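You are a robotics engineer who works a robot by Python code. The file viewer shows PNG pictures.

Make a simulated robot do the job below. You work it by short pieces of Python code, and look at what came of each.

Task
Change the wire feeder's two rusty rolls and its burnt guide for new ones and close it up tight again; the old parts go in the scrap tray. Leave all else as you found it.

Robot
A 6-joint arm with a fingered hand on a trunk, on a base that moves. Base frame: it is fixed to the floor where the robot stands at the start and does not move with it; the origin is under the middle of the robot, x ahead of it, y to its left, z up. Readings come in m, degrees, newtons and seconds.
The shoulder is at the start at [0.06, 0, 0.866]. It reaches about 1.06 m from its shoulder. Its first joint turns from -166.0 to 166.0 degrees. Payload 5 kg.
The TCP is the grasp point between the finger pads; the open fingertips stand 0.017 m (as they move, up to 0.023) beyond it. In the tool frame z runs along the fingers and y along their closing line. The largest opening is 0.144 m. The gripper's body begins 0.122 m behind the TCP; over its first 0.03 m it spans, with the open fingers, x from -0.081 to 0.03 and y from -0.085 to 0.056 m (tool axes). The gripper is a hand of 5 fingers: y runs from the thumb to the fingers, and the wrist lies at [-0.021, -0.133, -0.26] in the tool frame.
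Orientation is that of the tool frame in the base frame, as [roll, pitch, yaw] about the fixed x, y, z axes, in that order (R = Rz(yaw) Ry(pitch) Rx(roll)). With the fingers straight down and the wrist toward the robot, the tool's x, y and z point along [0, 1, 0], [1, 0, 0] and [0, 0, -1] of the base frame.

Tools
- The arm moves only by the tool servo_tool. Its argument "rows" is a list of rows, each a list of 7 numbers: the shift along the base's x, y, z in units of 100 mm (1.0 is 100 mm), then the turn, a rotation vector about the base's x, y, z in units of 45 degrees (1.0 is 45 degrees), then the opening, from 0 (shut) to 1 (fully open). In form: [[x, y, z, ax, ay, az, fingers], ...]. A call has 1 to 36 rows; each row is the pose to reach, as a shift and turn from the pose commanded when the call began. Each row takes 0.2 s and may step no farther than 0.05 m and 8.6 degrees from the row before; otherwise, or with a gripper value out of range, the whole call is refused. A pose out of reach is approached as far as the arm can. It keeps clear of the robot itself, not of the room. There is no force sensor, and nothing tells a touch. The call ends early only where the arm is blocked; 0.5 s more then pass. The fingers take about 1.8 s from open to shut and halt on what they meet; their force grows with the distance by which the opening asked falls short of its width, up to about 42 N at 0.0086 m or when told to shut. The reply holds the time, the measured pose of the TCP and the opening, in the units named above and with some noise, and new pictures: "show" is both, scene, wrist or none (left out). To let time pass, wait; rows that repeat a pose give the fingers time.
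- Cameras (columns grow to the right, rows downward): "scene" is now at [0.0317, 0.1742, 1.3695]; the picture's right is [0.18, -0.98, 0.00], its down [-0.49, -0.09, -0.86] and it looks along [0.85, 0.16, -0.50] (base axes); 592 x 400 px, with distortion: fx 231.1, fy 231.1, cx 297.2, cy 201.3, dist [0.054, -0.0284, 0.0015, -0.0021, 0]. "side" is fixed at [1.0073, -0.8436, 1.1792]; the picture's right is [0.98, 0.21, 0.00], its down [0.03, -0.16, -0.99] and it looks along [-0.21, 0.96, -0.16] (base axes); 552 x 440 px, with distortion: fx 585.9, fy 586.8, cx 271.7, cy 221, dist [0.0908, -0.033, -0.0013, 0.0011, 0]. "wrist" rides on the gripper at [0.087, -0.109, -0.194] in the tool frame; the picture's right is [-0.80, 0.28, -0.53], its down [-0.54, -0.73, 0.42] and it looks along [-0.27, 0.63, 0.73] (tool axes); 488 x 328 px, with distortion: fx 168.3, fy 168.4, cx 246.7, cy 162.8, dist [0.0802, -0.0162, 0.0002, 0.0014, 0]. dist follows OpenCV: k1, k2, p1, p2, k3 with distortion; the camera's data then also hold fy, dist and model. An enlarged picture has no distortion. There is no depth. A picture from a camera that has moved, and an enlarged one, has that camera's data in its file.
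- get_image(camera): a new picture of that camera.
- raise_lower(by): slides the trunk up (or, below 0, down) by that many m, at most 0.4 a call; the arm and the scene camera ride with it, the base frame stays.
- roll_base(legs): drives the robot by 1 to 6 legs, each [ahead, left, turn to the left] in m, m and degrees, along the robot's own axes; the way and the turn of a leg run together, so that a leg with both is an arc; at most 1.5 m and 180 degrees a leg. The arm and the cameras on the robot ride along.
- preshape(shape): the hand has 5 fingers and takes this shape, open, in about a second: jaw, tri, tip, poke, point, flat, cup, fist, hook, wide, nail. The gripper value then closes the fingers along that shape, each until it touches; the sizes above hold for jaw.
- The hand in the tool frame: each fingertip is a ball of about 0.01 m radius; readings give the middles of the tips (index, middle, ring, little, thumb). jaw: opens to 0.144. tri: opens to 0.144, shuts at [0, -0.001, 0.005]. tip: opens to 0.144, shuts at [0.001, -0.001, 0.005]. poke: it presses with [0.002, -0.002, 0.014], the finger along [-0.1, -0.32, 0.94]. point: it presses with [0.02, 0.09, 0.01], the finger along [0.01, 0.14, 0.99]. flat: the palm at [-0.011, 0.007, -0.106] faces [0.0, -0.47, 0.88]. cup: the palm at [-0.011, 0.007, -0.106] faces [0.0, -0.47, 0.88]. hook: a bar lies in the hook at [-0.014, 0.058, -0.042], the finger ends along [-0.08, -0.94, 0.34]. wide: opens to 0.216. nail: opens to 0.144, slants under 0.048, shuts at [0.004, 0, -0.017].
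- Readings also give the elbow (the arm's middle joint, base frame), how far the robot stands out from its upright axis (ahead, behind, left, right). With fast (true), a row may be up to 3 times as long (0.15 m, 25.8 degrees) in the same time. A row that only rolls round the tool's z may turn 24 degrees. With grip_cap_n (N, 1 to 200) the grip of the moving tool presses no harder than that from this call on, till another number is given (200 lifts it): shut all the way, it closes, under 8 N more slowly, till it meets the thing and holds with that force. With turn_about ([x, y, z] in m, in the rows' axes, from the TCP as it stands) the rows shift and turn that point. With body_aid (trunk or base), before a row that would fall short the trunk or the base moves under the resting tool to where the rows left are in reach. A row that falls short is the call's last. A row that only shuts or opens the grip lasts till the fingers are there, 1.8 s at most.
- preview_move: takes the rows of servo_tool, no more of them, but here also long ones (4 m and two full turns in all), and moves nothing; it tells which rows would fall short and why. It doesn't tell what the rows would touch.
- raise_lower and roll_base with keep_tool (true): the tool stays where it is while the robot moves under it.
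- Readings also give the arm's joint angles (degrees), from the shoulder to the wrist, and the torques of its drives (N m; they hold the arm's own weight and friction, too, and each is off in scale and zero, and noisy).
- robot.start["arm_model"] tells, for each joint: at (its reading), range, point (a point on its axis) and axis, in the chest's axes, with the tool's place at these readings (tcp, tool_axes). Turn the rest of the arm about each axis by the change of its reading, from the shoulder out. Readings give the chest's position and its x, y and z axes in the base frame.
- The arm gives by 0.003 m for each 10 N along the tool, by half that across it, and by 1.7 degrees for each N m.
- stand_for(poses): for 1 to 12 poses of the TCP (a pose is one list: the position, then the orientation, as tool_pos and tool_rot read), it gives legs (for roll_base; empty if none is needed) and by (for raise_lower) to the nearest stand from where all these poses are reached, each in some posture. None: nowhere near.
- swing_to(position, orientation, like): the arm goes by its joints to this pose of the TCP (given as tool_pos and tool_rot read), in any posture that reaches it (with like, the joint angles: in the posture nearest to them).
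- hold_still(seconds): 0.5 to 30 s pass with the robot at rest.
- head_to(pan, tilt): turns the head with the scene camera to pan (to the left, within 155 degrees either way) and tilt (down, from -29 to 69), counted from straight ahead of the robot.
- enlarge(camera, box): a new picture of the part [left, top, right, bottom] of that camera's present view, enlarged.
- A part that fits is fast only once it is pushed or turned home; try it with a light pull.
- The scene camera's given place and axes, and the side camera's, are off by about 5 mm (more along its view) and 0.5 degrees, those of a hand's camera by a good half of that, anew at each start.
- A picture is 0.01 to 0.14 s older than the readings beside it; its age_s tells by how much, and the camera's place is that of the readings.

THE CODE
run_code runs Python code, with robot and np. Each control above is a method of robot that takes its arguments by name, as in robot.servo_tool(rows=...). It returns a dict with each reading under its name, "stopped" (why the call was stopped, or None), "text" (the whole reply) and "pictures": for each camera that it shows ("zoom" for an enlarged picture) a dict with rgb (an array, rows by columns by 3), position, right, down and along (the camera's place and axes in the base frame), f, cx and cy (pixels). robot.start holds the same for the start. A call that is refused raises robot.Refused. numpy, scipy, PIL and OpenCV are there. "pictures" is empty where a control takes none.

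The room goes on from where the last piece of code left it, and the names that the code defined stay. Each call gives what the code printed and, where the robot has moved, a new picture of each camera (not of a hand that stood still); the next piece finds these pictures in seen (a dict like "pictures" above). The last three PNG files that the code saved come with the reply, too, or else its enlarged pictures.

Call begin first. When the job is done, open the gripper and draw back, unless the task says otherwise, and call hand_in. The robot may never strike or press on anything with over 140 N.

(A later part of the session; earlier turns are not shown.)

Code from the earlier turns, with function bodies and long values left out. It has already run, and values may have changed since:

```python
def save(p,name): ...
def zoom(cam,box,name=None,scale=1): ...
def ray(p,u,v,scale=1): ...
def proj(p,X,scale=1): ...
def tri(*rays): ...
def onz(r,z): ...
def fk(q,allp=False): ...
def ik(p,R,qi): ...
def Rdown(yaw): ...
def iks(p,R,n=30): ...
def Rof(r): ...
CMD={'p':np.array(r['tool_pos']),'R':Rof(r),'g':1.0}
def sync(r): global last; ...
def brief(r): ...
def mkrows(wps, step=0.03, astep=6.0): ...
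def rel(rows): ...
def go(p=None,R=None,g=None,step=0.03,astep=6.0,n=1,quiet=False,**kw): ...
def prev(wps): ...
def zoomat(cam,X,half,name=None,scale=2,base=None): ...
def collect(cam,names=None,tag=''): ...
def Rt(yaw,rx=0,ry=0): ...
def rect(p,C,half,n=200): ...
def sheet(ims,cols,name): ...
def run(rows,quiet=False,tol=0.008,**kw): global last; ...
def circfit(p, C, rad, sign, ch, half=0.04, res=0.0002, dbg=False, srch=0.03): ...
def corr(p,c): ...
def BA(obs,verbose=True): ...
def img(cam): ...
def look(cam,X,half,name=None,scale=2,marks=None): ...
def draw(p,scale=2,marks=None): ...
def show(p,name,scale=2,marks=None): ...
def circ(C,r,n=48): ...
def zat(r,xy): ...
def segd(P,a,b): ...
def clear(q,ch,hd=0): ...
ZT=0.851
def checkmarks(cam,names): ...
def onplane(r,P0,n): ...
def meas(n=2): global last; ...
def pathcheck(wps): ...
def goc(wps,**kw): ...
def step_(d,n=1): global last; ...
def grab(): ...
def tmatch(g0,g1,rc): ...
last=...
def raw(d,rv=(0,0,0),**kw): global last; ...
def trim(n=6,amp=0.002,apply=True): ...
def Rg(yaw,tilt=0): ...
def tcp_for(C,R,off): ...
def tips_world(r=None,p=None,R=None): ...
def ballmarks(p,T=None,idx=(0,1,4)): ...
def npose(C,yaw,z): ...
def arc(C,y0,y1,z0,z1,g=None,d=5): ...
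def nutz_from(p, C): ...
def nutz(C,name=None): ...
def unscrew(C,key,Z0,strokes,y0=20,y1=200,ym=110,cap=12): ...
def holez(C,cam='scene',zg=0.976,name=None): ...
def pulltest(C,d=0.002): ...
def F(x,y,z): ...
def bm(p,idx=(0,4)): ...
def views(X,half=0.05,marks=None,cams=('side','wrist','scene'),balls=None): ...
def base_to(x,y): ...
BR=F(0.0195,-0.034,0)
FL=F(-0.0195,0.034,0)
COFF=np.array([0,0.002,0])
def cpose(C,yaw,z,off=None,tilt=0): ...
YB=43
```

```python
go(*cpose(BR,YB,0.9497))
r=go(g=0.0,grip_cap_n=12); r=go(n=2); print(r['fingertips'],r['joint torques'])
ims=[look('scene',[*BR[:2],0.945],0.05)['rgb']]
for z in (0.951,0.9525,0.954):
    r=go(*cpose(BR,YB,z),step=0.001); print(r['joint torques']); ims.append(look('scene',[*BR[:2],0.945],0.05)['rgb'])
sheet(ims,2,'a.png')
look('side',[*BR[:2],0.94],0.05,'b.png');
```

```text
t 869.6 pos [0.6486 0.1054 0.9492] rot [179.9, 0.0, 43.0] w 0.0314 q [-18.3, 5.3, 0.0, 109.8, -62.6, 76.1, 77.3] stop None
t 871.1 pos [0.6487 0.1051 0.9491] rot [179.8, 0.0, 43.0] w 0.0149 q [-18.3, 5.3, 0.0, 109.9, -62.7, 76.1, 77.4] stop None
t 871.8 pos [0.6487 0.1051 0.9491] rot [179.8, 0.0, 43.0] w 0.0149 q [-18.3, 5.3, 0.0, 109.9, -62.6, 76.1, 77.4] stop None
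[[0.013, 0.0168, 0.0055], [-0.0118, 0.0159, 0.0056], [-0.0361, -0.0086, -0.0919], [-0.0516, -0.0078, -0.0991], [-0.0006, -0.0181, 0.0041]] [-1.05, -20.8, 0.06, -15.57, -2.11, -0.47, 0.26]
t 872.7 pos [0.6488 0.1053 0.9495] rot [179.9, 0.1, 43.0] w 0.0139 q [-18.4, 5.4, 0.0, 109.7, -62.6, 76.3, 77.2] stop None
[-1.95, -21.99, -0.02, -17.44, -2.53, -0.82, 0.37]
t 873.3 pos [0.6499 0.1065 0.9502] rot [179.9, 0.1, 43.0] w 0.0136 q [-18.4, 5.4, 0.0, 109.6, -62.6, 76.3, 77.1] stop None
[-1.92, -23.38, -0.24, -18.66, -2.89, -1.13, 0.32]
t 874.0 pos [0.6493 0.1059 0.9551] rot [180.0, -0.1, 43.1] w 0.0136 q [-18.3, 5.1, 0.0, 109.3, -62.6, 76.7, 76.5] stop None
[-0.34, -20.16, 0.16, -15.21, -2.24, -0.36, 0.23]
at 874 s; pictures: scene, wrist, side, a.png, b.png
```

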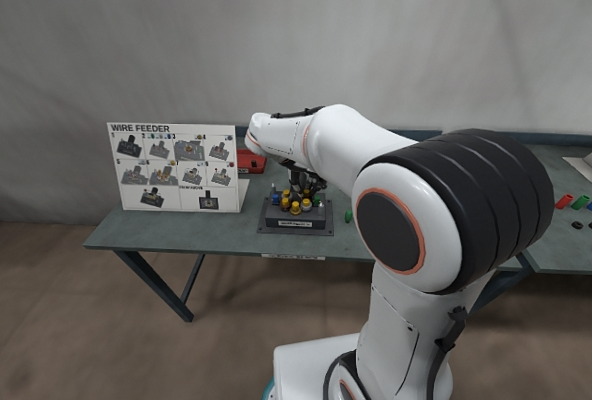

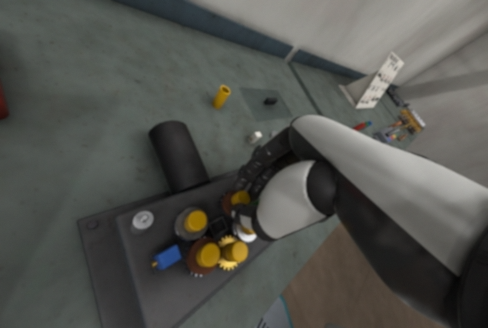

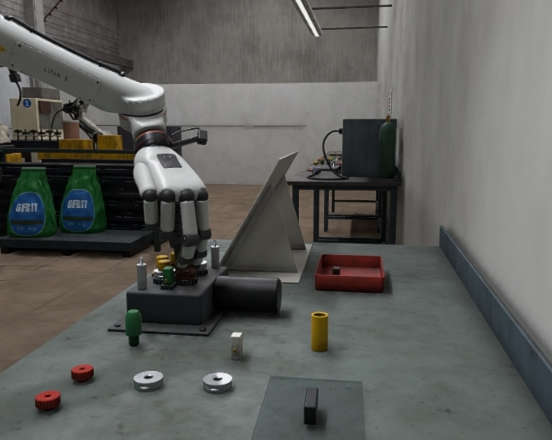

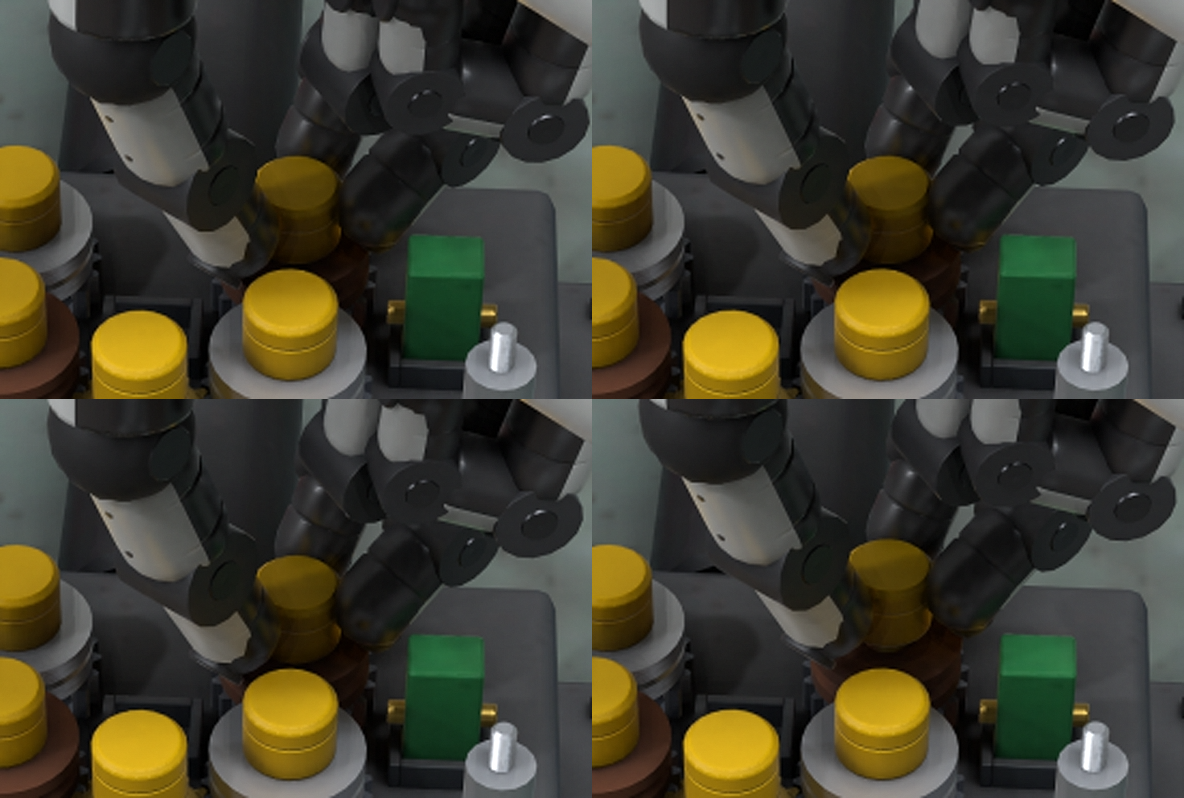

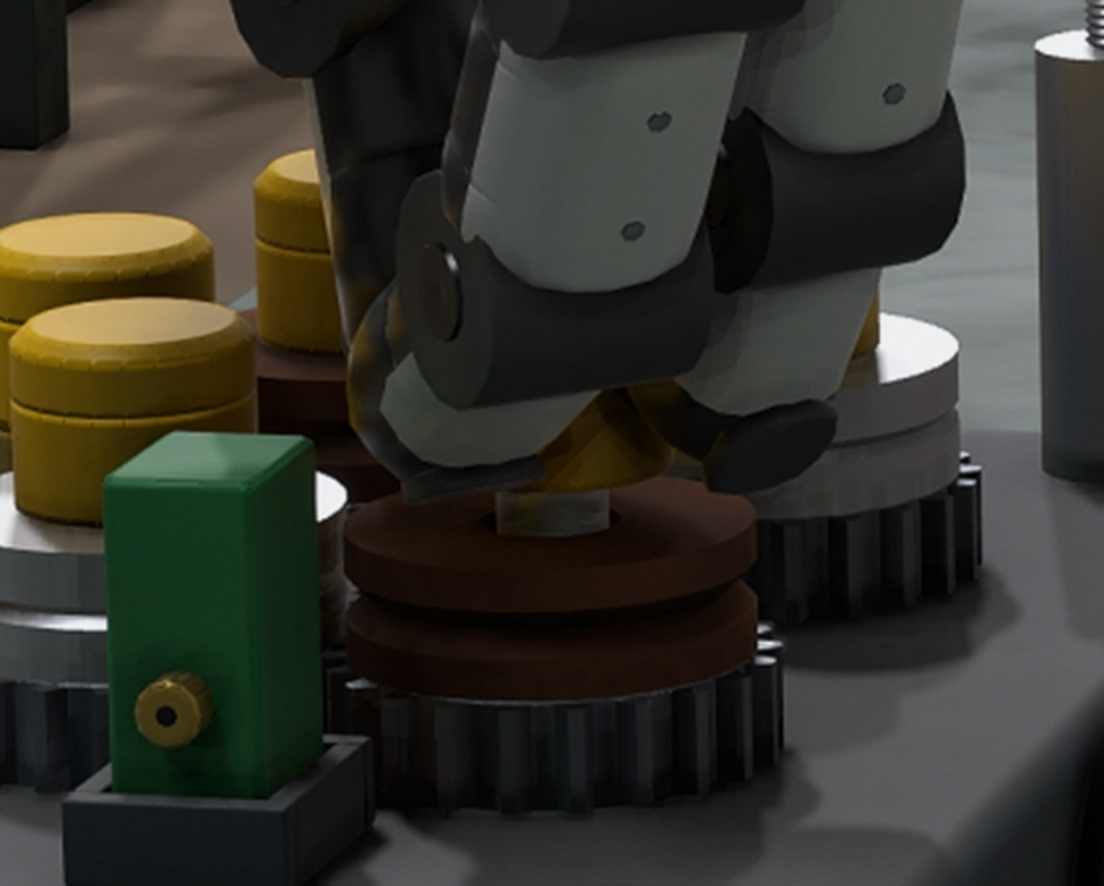

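```python
go(*cpose(BR,YB,0.972),step=0.002,grip_cap_n=7); go(*cpose(BR,YB,1.02),step=0.012)
SH_BR=look('side',[*BR[:2],0.94],0.05,'c.png')
PCAP={'BR':np.array([0.70,-0.26]),'FL':np.array([0.785,-0.26])}
goc([([0.66,-0.1,1.02],Rdown(60),None),(*cpose(PCAP['BR'],70,0.97),None),(*cpose(PCAP['BR'],70,0.885),None)],step=0.02)
trim(4)
V=views([*PCAP['BR'],0.87],0.05,cams=('side','wrist'),marks=[circ([*PCAP['BR'],ZT],0.0107),circ([*PCAP['BR'],ZT+0.017],0.0107)])
```

```text
t 876.0 pos [0.6504 0.1068 0.9723] rot [180.0, -0.1, 43.1] w 0.014 q [-18.3, 4.3, 0.0, 107.8, -62.7, 78.9, 74.1] stop None
t 877.3 pos [0.6502 0.107  1.0214] rot [180.0, 0.0, 43.1] w 0.0147 q [-18.3, 2.5, 0.0, 102.8, -63.5, 85.4, 67.1] stop None
ik err 0.0000 card clear 0.177 qmin [-15. -11.   0. 106. -62.  21. -14.] qmax [ 38.   7.   0. 118.  -0.  81.  65.]
t 882.9 pos [ 0.6974 -0.2587  0.8846] rot [-180.0, 0.0, 69.6] w 0.0137 q [37.8, 6.9, 0.0, 117.9, -0.5, 21.1, -11.7] stop None
trim [0.3 0.6 1.2] [-0.18  0.01 -0.28]
at 886 s; pictures: scene, wrist, side, c.png, a.png, b.png
```

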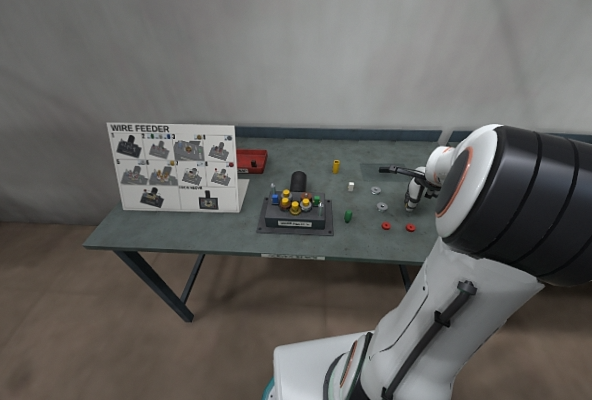

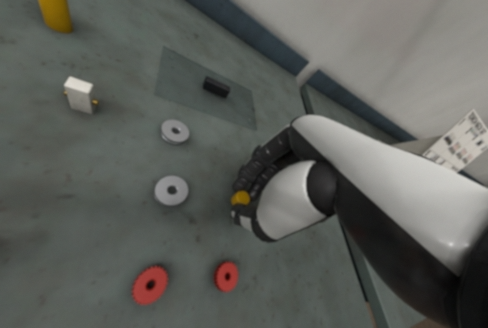

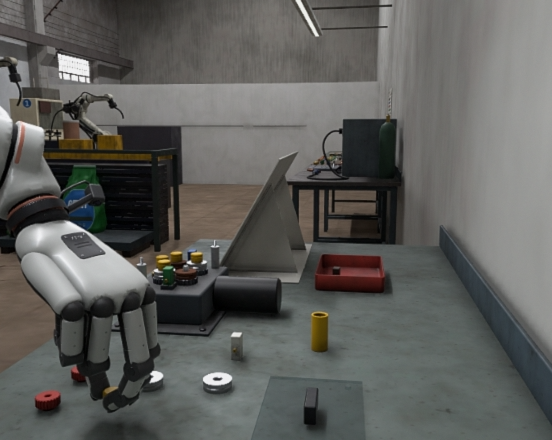

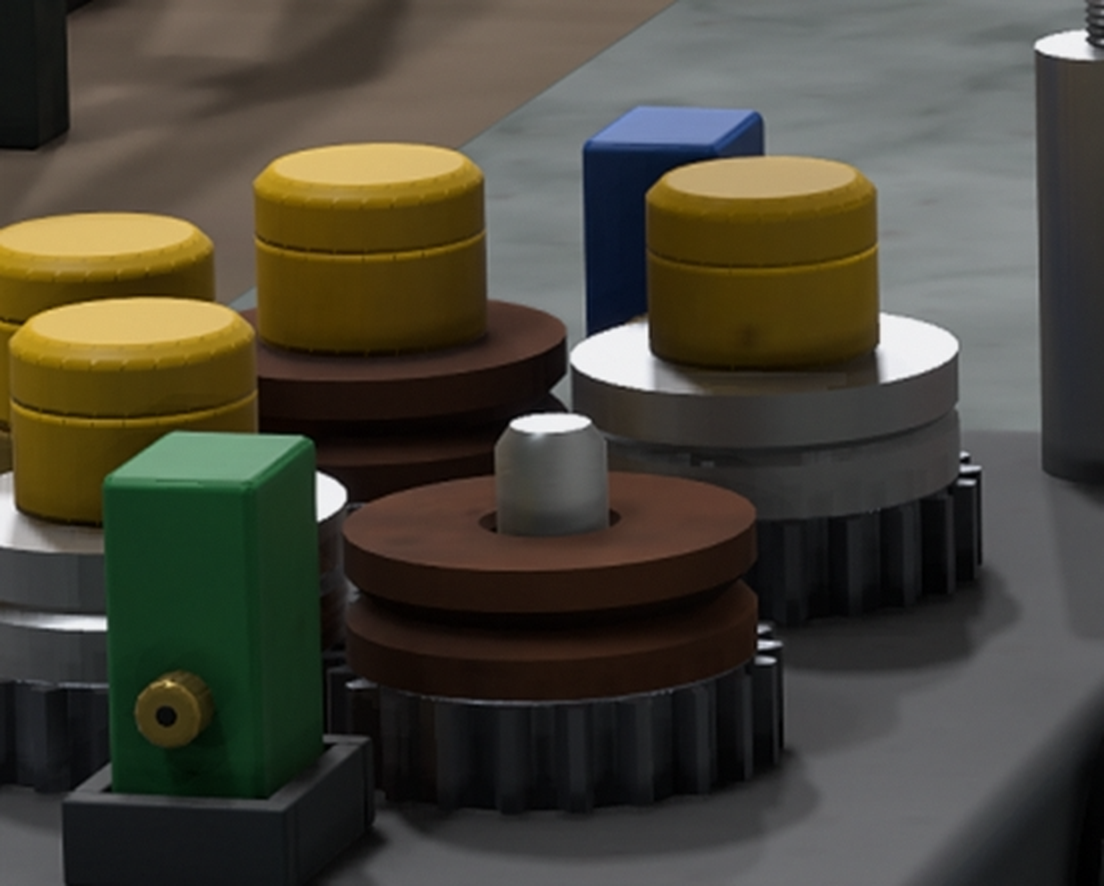

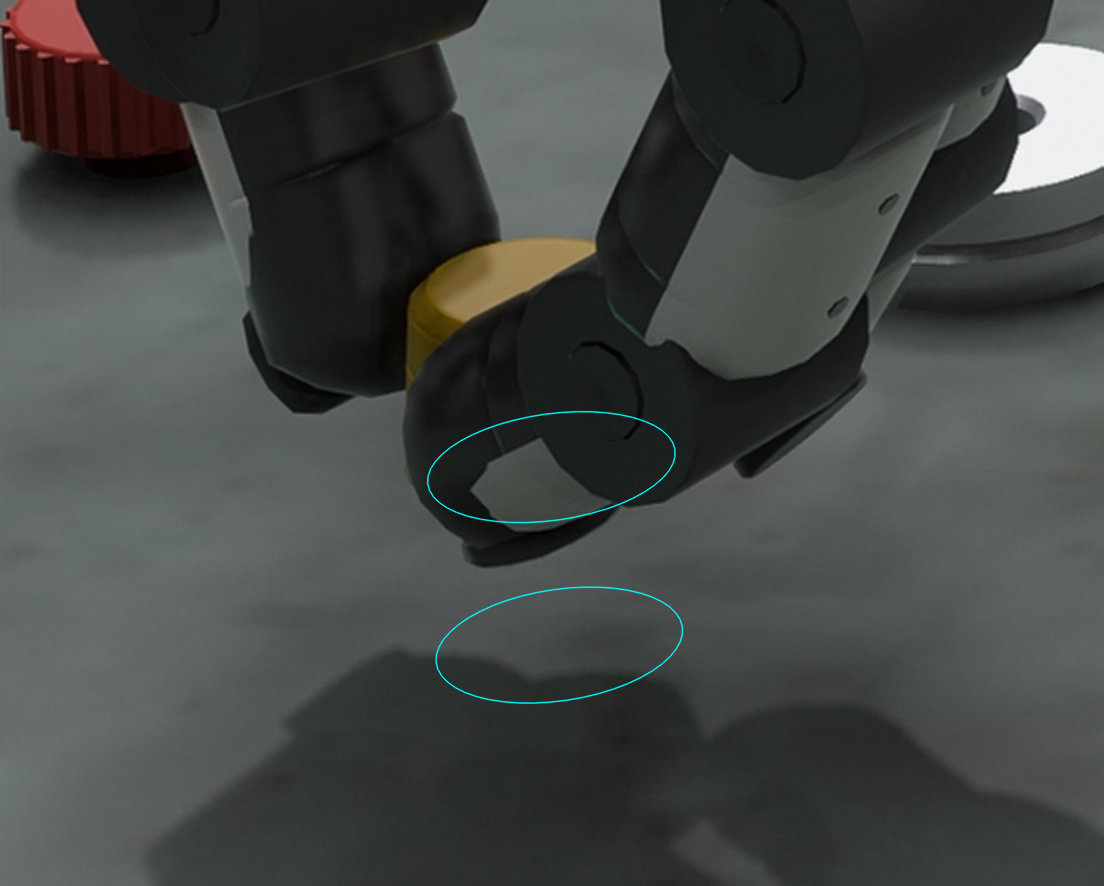

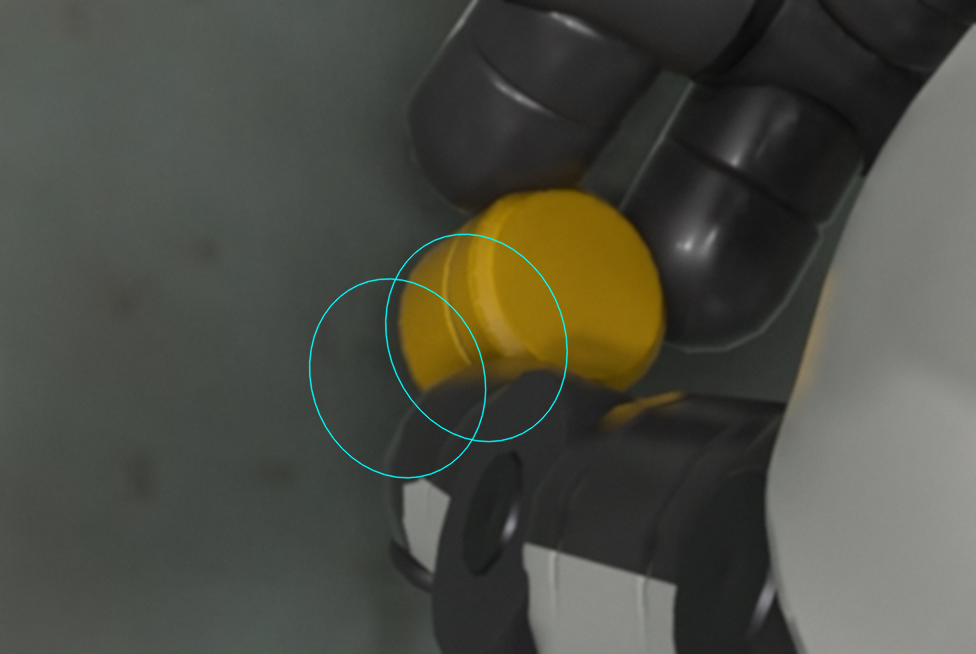

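```python
go(*cpose(PCAP['BR'],70,0.868),step=0.003)
go(g=0.22,n=3); go(n=1)
go(*cpose(PCAP['BR'],70,1.0),step=0.015)
YF=223
goc([([0.62,0.0,1.03],Rdown(150),0.21),(*cpose(FL,YF,1.01),None),(*cpose(FL,YF,0.975),None)])
trim()
r=go(*cpose(FL,YF,0.951),step=0.004)
V=views([*FL[:2],0.945],0.055,cams=('side','wrist','scene'))
```

```text
t 887.9 pos [ 0.6983 -0.2606  0.8695] rot [179.9, 0.2, 69.6] w 0.0155 q [37.4, 8.1, 0.0, 118.9, -1.0, 18.4, -9.9] stop None
t 890.0 pos [ 0.6982 -0.2606  0.8697] rot [179.9, 0.3, 69.6] w 0.0311 q [37.4, 8.1, 0.0, 118.9, -1.0, 18.4, -9.8] stop None
t 890.4 pos [ 0.6982 -0.2606  0.8697] rot [179.9, 0.3, 69.6] w 0.0312 q [37.4, 8.1, 0.0, 118.9, -1.0, 18.4, -9.8] stop None
t 892.7 pos [ 0.6991 -0.2593  1.0018] rot [179.8, 0.3, 69.6] w 0.0312 q [37.3, -0.2, 0.0, 108.5, -8.8, 40.1, -13.3] stop None
ik err 0.0000 card clear 0.127 qmin [  -0.   -7.    0.   80.   -8.   41. -159.] qmax [ 37.  23.   0. 113.  18. 119. -24.]
t 900.4 pos [0.6101 0.1701 0.9756] rot [179.8, 0.1, -137.5] w 0.0302 q [0.1, 22.6, 0.0, 83.4, -4.8, 113.4, -158.9] stop None
trim [-0.4 -0.3 -1.2] [-0.21 -0.06  0.5 ]
t 905.8 pos [0.6092 0.1697 0.9508] rot [179.8, 0.0, -136.9] w 0.0302 q [-0.1, 23.4, 0.0, 85.8, -3.2, 109.9, -159.0] stop None
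at 906 s; pictures: scene, wrist, side, a.png, b.png, c.png
```

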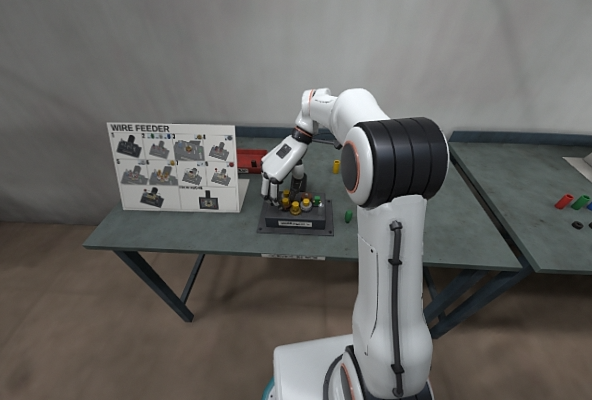

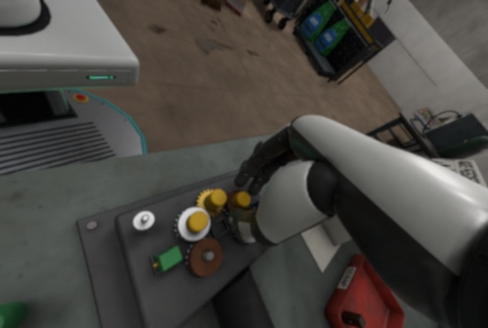

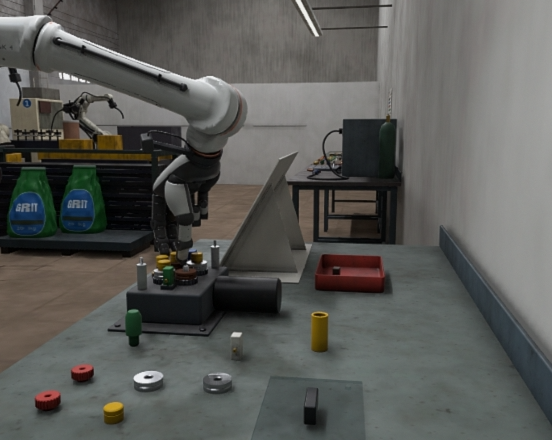

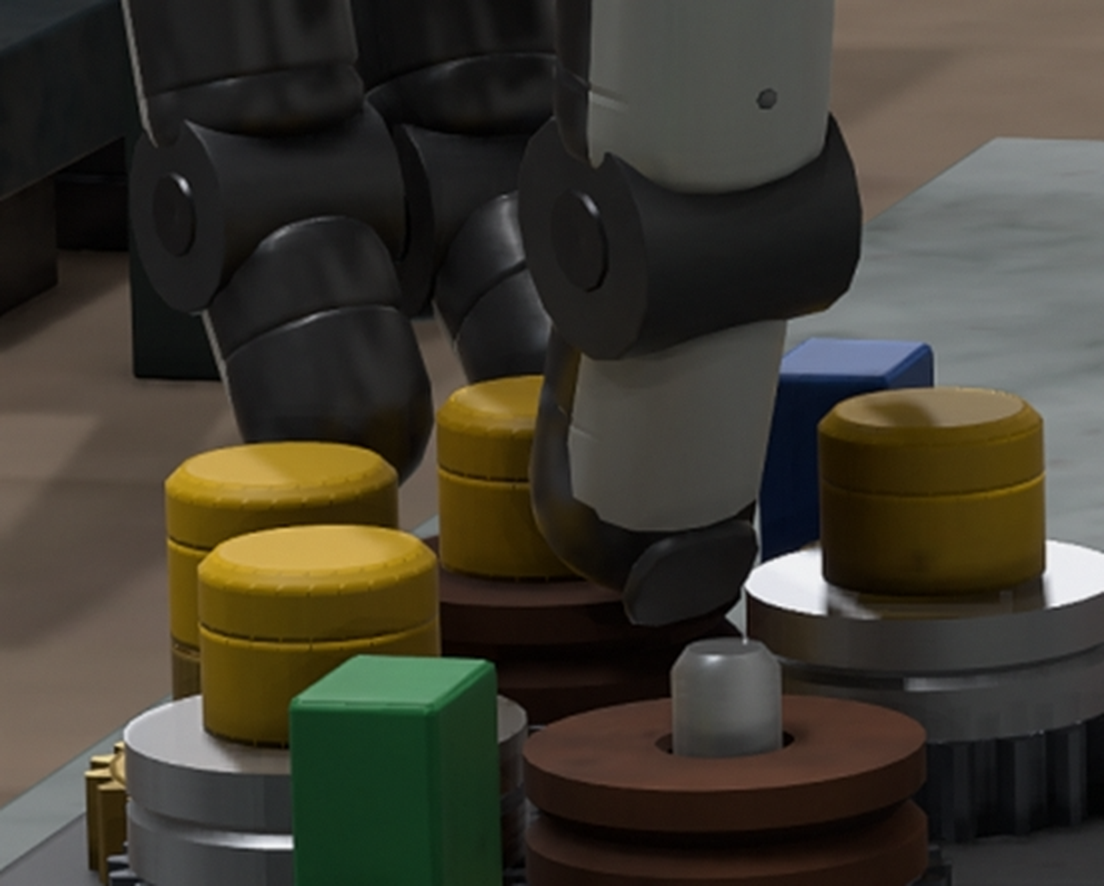

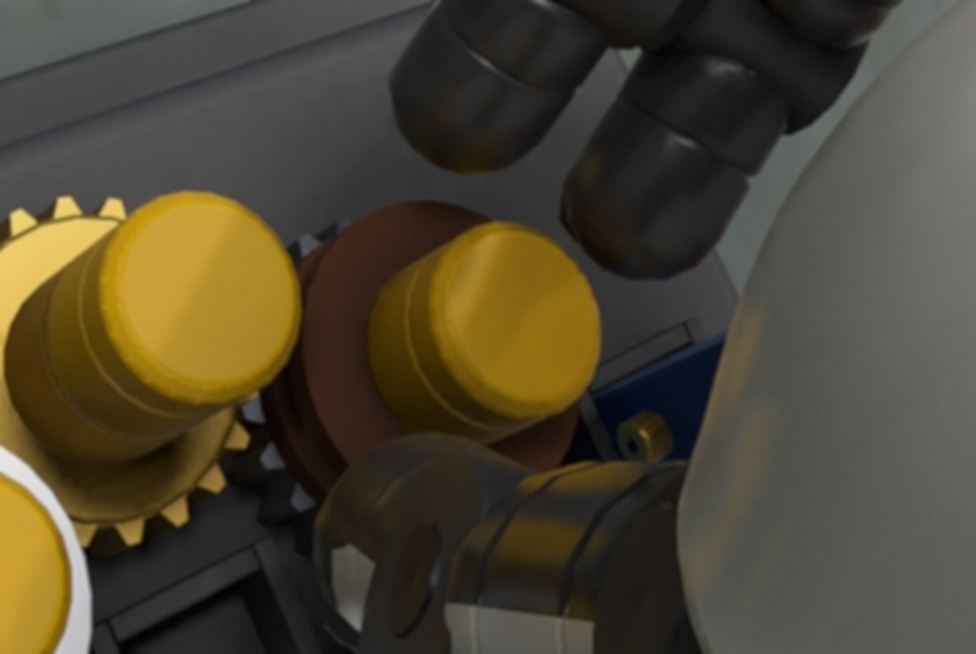

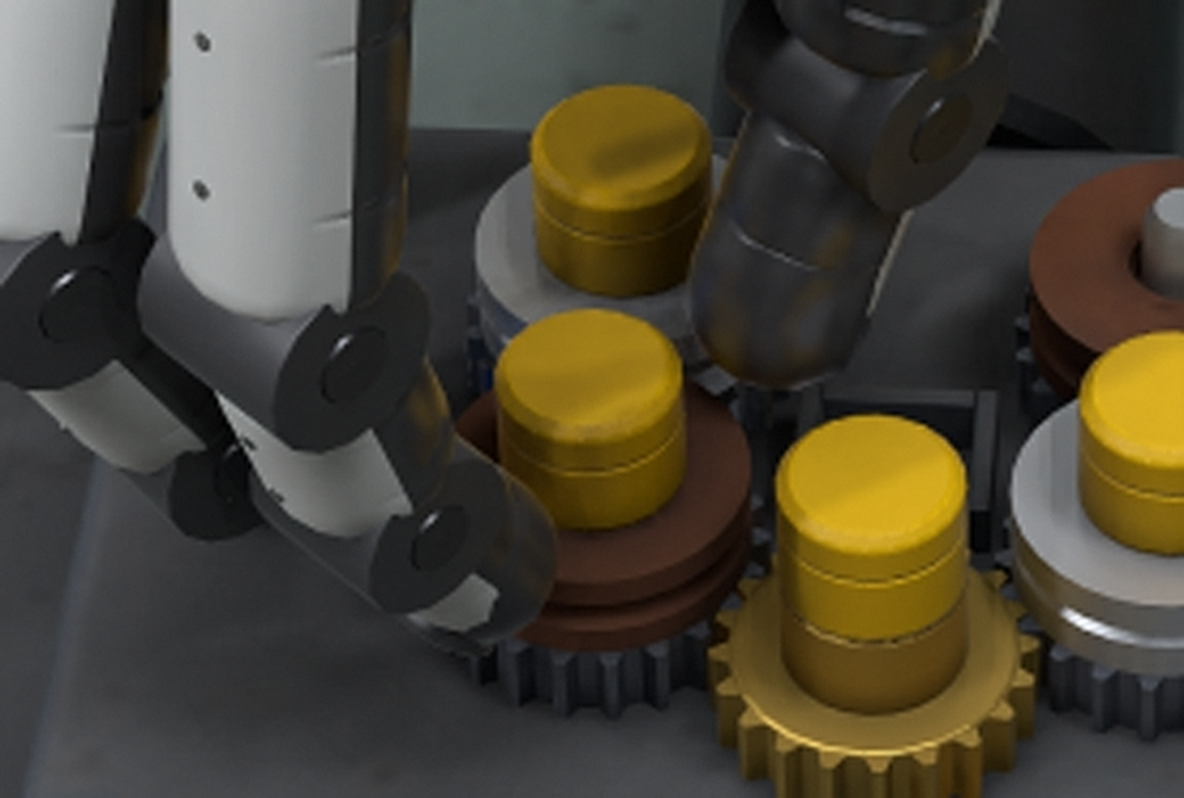

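```python
go(*cpose(FL,YF,0.9497))
r=go(g=0.0,grip_cap_n=12); r=go(n=2); print(r['fingertips'],r['joint torques'])
r=go(*cpose(FL,YF,0.956),step=0.001); print(r['joint torques'])
V=views([*FL[:2],0.945],0.055,cams=('side','scene'))
```

```text
t 906.3 pos [0.609  0.1723 0.949 ] rot [179.8, 0.0, -136.9] w 0.0302 q [-0.1, 23.6, 0.0, 85.7, -3.1, 109.8, -159.0] stop None
t 907.8 pos [0.609  0.1687 0.9495] rot [179.8, 0.0, -136.9] w 0.016 q [0.0, 23.6, 0.0, 85.8, -3.2, 109.7, -159.1] stop None
t 908.6 pos [0.609  0.1688 0.9495] rot [179.9, 0.0, -136.8] w 0.0157 q [0.0, 23.5, 0.0, 85.8, -3.2, 109.7, -159.1] stop None
[[0.0117, 0.0148, 0.0044], [-0.0131, 0.0164, 0.0049], [-0.0357, -0.0084, -0.0917], [-0.0518, -0.0082, -0.1002], [0.0, -0.0179, 0.0045]] [-1.99, -26.88, 0.04, -14.24, 2.52, 2.51, 0.24]
t 910.4 pos [0.6082 0.1698 0.9542] rot [179.9, -0.1, -136.8] w 0.0157 q [0.0, 23.3, 0.0, 85.2, -3.8, 110.9, -159.1] stop None
[-0.4, -25.9, 0.38, -14.46, 1.81, 1.93, 0.25]
at 910 s; pictures: scene, wrist, side, a.png, b.png
```

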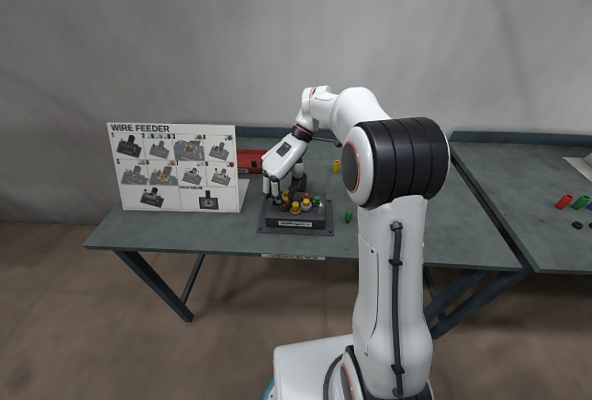

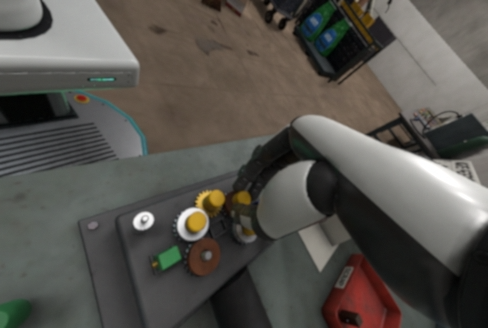

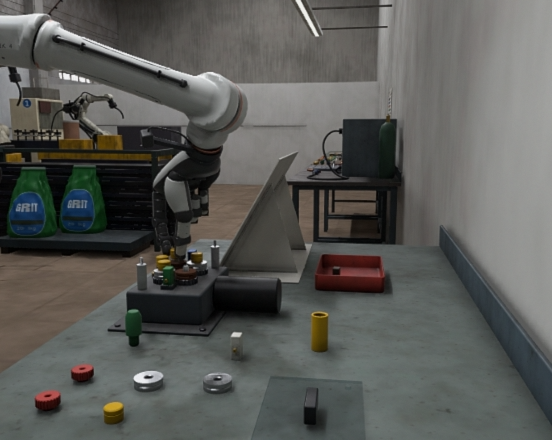

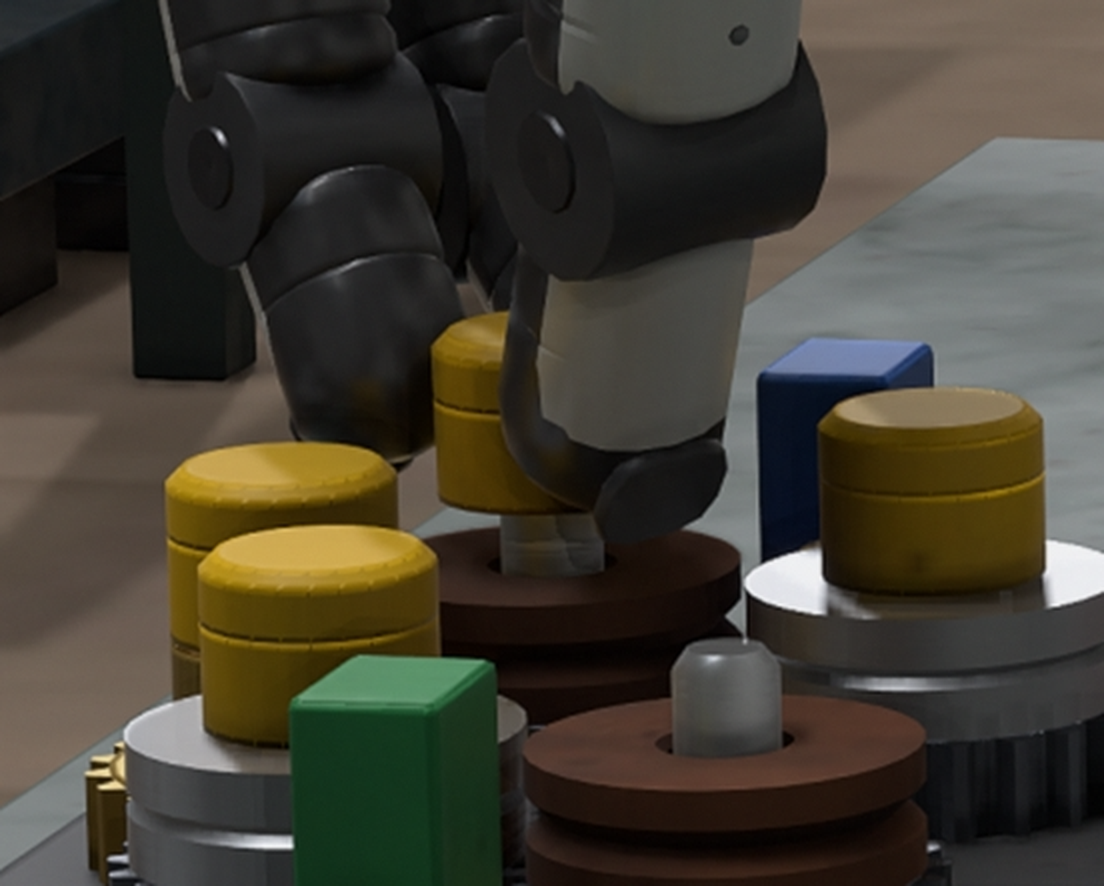

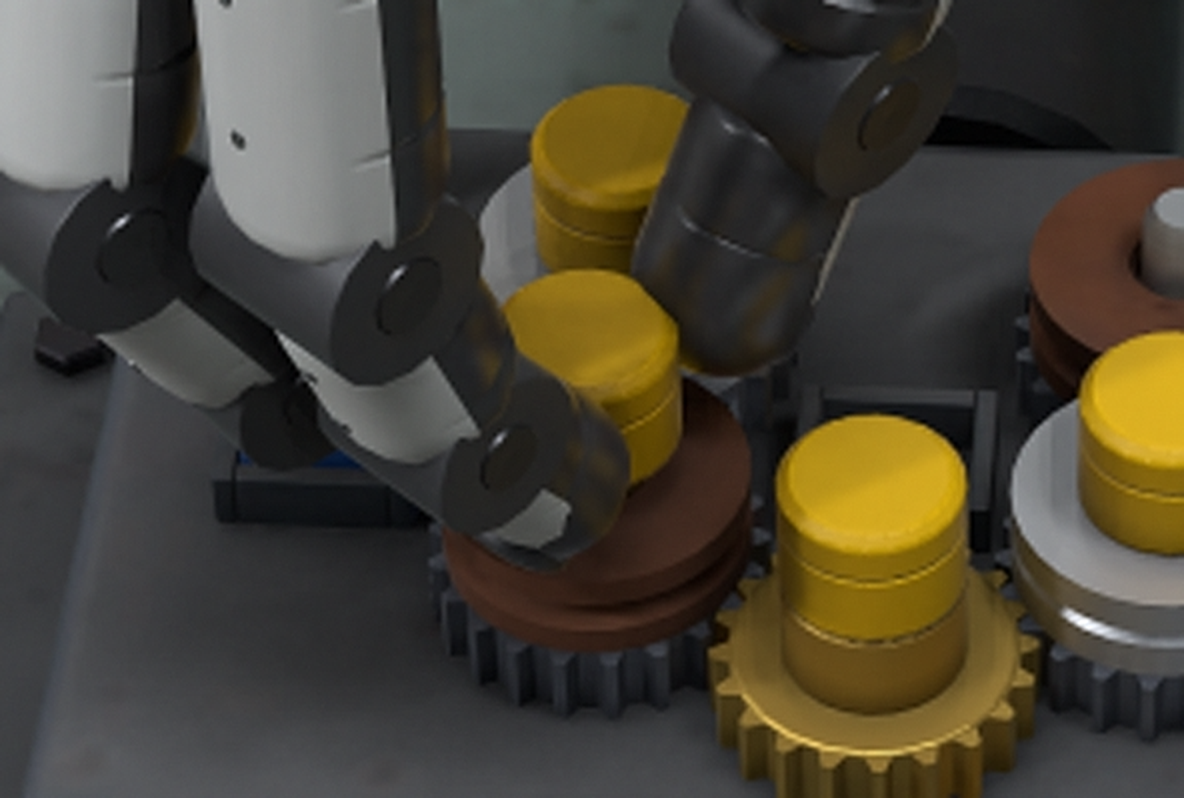

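```python
go(*cpose(FL,YF,0.972),step=0.002,grip_cap_n=7); go(*cpose(FL,YF,1.02),step=0.012)
goc([([0.66,0.0,1.02],Rdown(160),None),(*cpose(PCAP['FL'],90,0.97),None),(*cpose(PCAP['FL'],90,0.885),None)],step=0.02)
trim(4)
go(*cpose(PCAP['FL'],90,0.8678),step=0.003)
go(g=0.22,n=3); go(n=1)
go(*cpose(PCAP['FL'],90,1.0),step=0.015)
SH=look('scene',F(0,0,0.935),0.085); SHs=look('side',F(0,0,0.935),0.06)
ROFF=np.array([0,0.0007,0]); YRF=218
goc([([0.62,0.0,1.03],Rdown(150),0.31),(*cpose(FL,YRF,1.01,ROFF),None),(*cpose(FL,YRF,0.965,ROFF),None)])
trim()
r=go(*cpose(FL,YRF,0.936,ROFF),step=0.003); print(r['joint torques'])
V=views([*FL[:2],0.935],0.06,cams=('side','wrist','scene'))
```

```text
t 912.2 pos [0.6091 0.1696 0.9719] rot [179.9, -0.1, -136.8] w 0.0143 q [0.0, 22.9, 0.0, 83.6, -5.1, 113.4, -159.4] stop None
t 913.5 pos [0.6087 0.169  1.0216] rot [179.9, -0.1, -136.8] w 0.0143 q [0.0, 21.6, 0.0, 78.6, -9.1, 121.2, -160.3] stop None
ik err 0.0000 card clear 0.150 qmin [   2.    6.    0.   81.   -6.   33. -155.] qmax [ 39.  21.   0. 100.  22. 117. -50.]
t 920.6 pos [ 0.7821 -0.2593  0.8839] rot [179.9, -0.2, 90.2] w 0.0146 q [38.9, 20.7, 0.0, 99.4, 22.2, 33.5, -55.6] stop None
trim [1.  0.1 0.2] [-0.15  0.07 -0.2 ]
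t 926.0 pos [ 0.7837 -0.2606  0.8676] rot [179.9, -0.2, 90.2] w 0.0147 q [38.9, 22.1, 0.0, 100.0, 24.7, 31.5, -57.2] stop None
t 927.9 pos [ 0.7837 -0.2606  0.8676] rot [-180.0, -0.2, 90.2] w 0.0339 q [38.9, 22.1, 0.0, 100.0, 24.6, 31.5, -57.2] stop None
t 928.3 pos [ 0.7838 -0.2606  0.8677] rot [179.9, -0.2, 90.2] w 0.0339 q [38.9, 22.1, 0.0, 100.0, 24.6, 31.5, -57.2] stop None
t 930.6 pos [ 0.7848 -0.2594  0.9992] rot [179.9, -0.2, 90.1] w 0.0342 q [38.9, 15.5, 0.0, 89.8, 8.6, 49.2, -48.6] stop None
ik err 0.0000 card clear 0.125 qmin [   0.   -5.    0.   82.   -4.   51. -154.] qmax [ 38.  21.   0. 109.  18. 115. -55.]
t 937.4 pos [0.6093 0.1712 0.9646] rot [180.0, 0.0, -142.2] w 0.0454 q [0.5, 21.3, 0.0, 86.8, -0.8, 107.7, -153.5] stop None
trim [-1.  -0.4  0. ] [0.01 0.01 0.2 ]
t 943.4 pos [0.6089 0.1708 0.936 ] rot [180.0, 0.0, -141.8] w 0.0454 q [0.5, 22.5, 0.0, 89.1, 0.8, 104.0, -154.0] stop None
[-0.65, -26.46, -0.29, -13.93, 1.91, 1.86, 0.21]
at 943 s; pictures: scene, wrist, side, a.png, b.png, c.png
```

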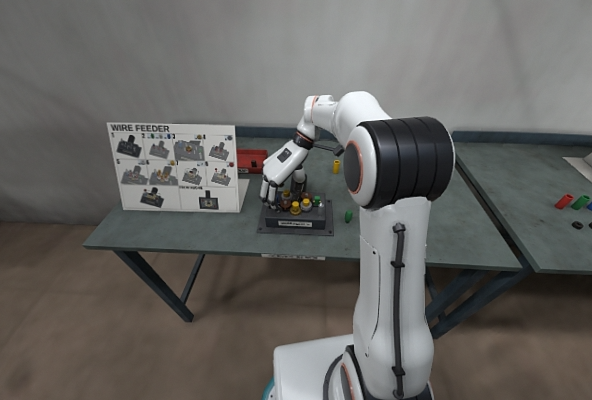

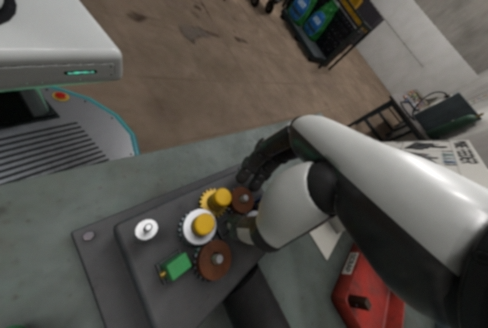

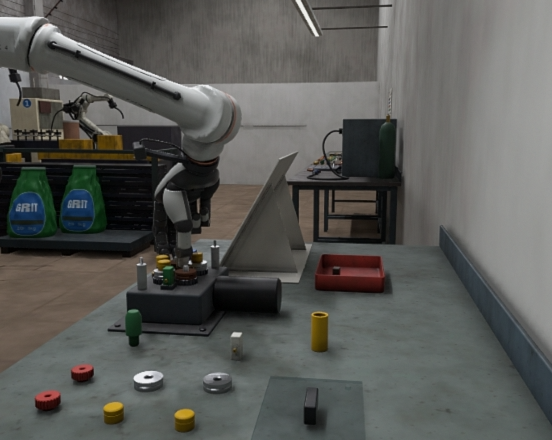

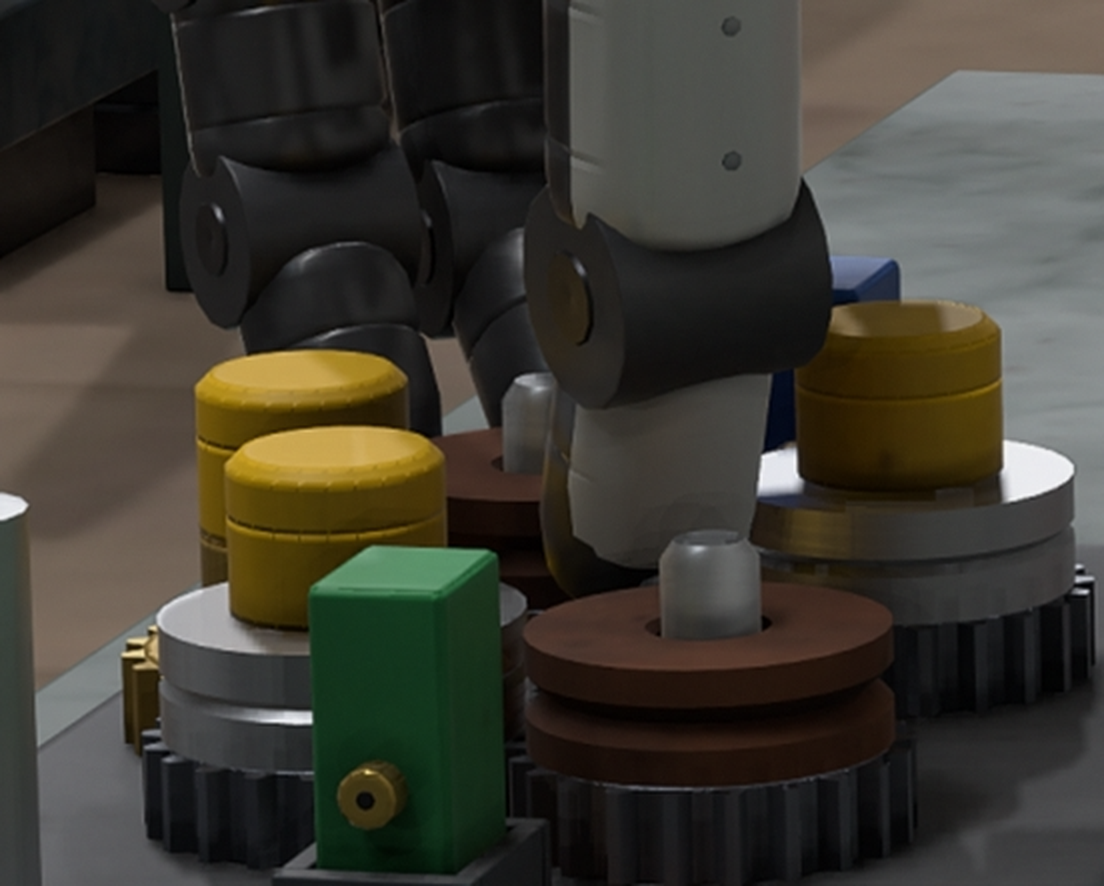

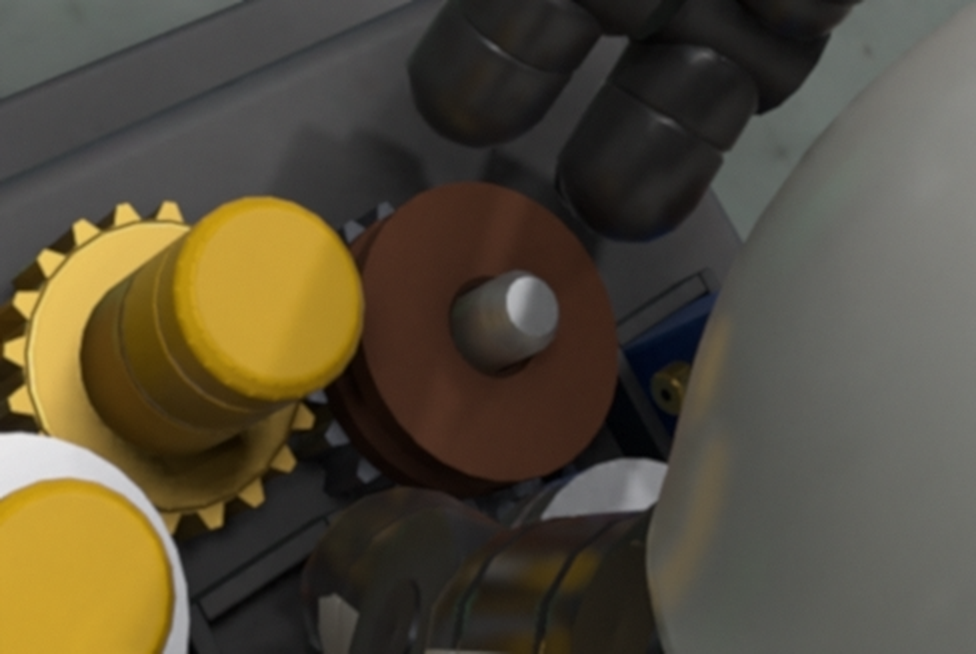

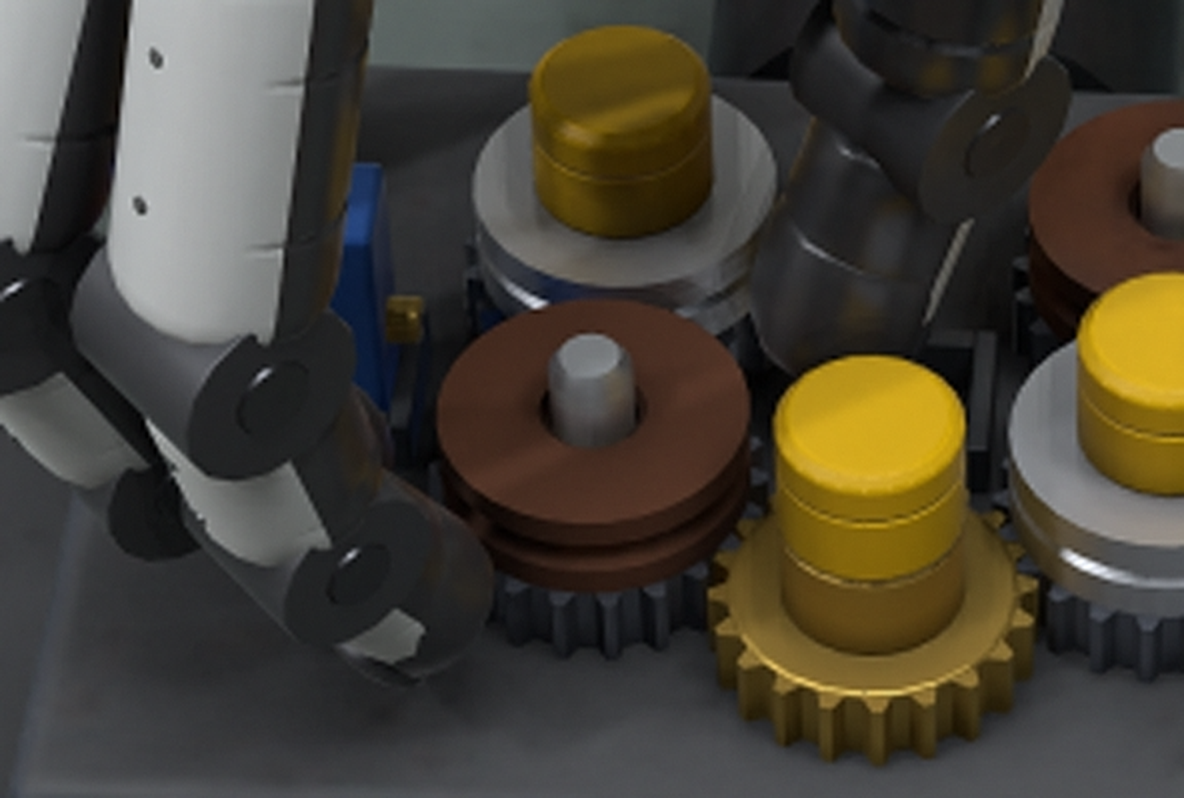

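```python
r=go(g=0.0,grip_cap_n=6); r=go(n=3); print(r['fingertips'],r['joint torques'])
r=go(*cpose(FL,YRF,0.942,ROFF),step=0.001); print(r['joint torques'])
look('scene',[*FL[:2],0.935],0.06,'c.png')
r=go(*cpose(FL,YRF,0.962,ROFF),step=0.0015); print(r['joint torques'],r['fingertips'])
V=views([*FL[:2],0.94],0.06,cams=('side','scene'))
```

```text
t 944.7 pos [0.6087 0.1709 0.9365] rot [-179.9, 0.0, -141.8] w 0.0308 q [0.5, 22.5, 0.0, 89.1, 0.8, 104.0, -154.0] stop None
t 945.5 pos [0.6088 0.1709 0.9364] rot [-179.9, 0.0, -141.8] w 0.031 q [0.5, 22.5, 0.0, 89.1, 0.9, 104.0, -154.0] stop None
[[0.012, 0.0239, 0.005], [-0.0116, 0.0245, 0.0058], [-0.0362, -0.0096, -0.0899], [-0.0517, -0.0089, -0.097], [-0.0005, -0.0281, 0.0039]] [-0.48, -26.13, 0.07, -13.98, 1.64, 1.78, 0.18]
t 946.9 pos [0.6097 0.171  0.9428] rot [180.0, 0.0, -141.8] w 0.0309 q [0.5, 22.2, 0.0, 88.7, 0.4, 104.8, -154.1] stop None
[-0.18, -27.11, 0.21, -14.59, 1.56, 1.87, 0.25]
t 950.0 pos [0.608  0.1717 0.9612] rot [-179.9, 0.1, -141.8] w 0.0294 q [0.4, 21.4, 0.0, 87.0, -1.0, 107.6, -154.0] stop None
[-1.18, -26.12, 0.07, -14.61, 1.85, 2.1, 0.18] [[0.012, 0.0239, 0.005], [-0.0116, 0.0245, 0.0058], [-0.0363, -0.006, -0.0928], [-0.0527, -0.0084, -0.1004], [-0.0005, -0.0281, 0.0039]]
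at 950 s; pictures: scene, wrist, side, c.png, a.png, b.png
```

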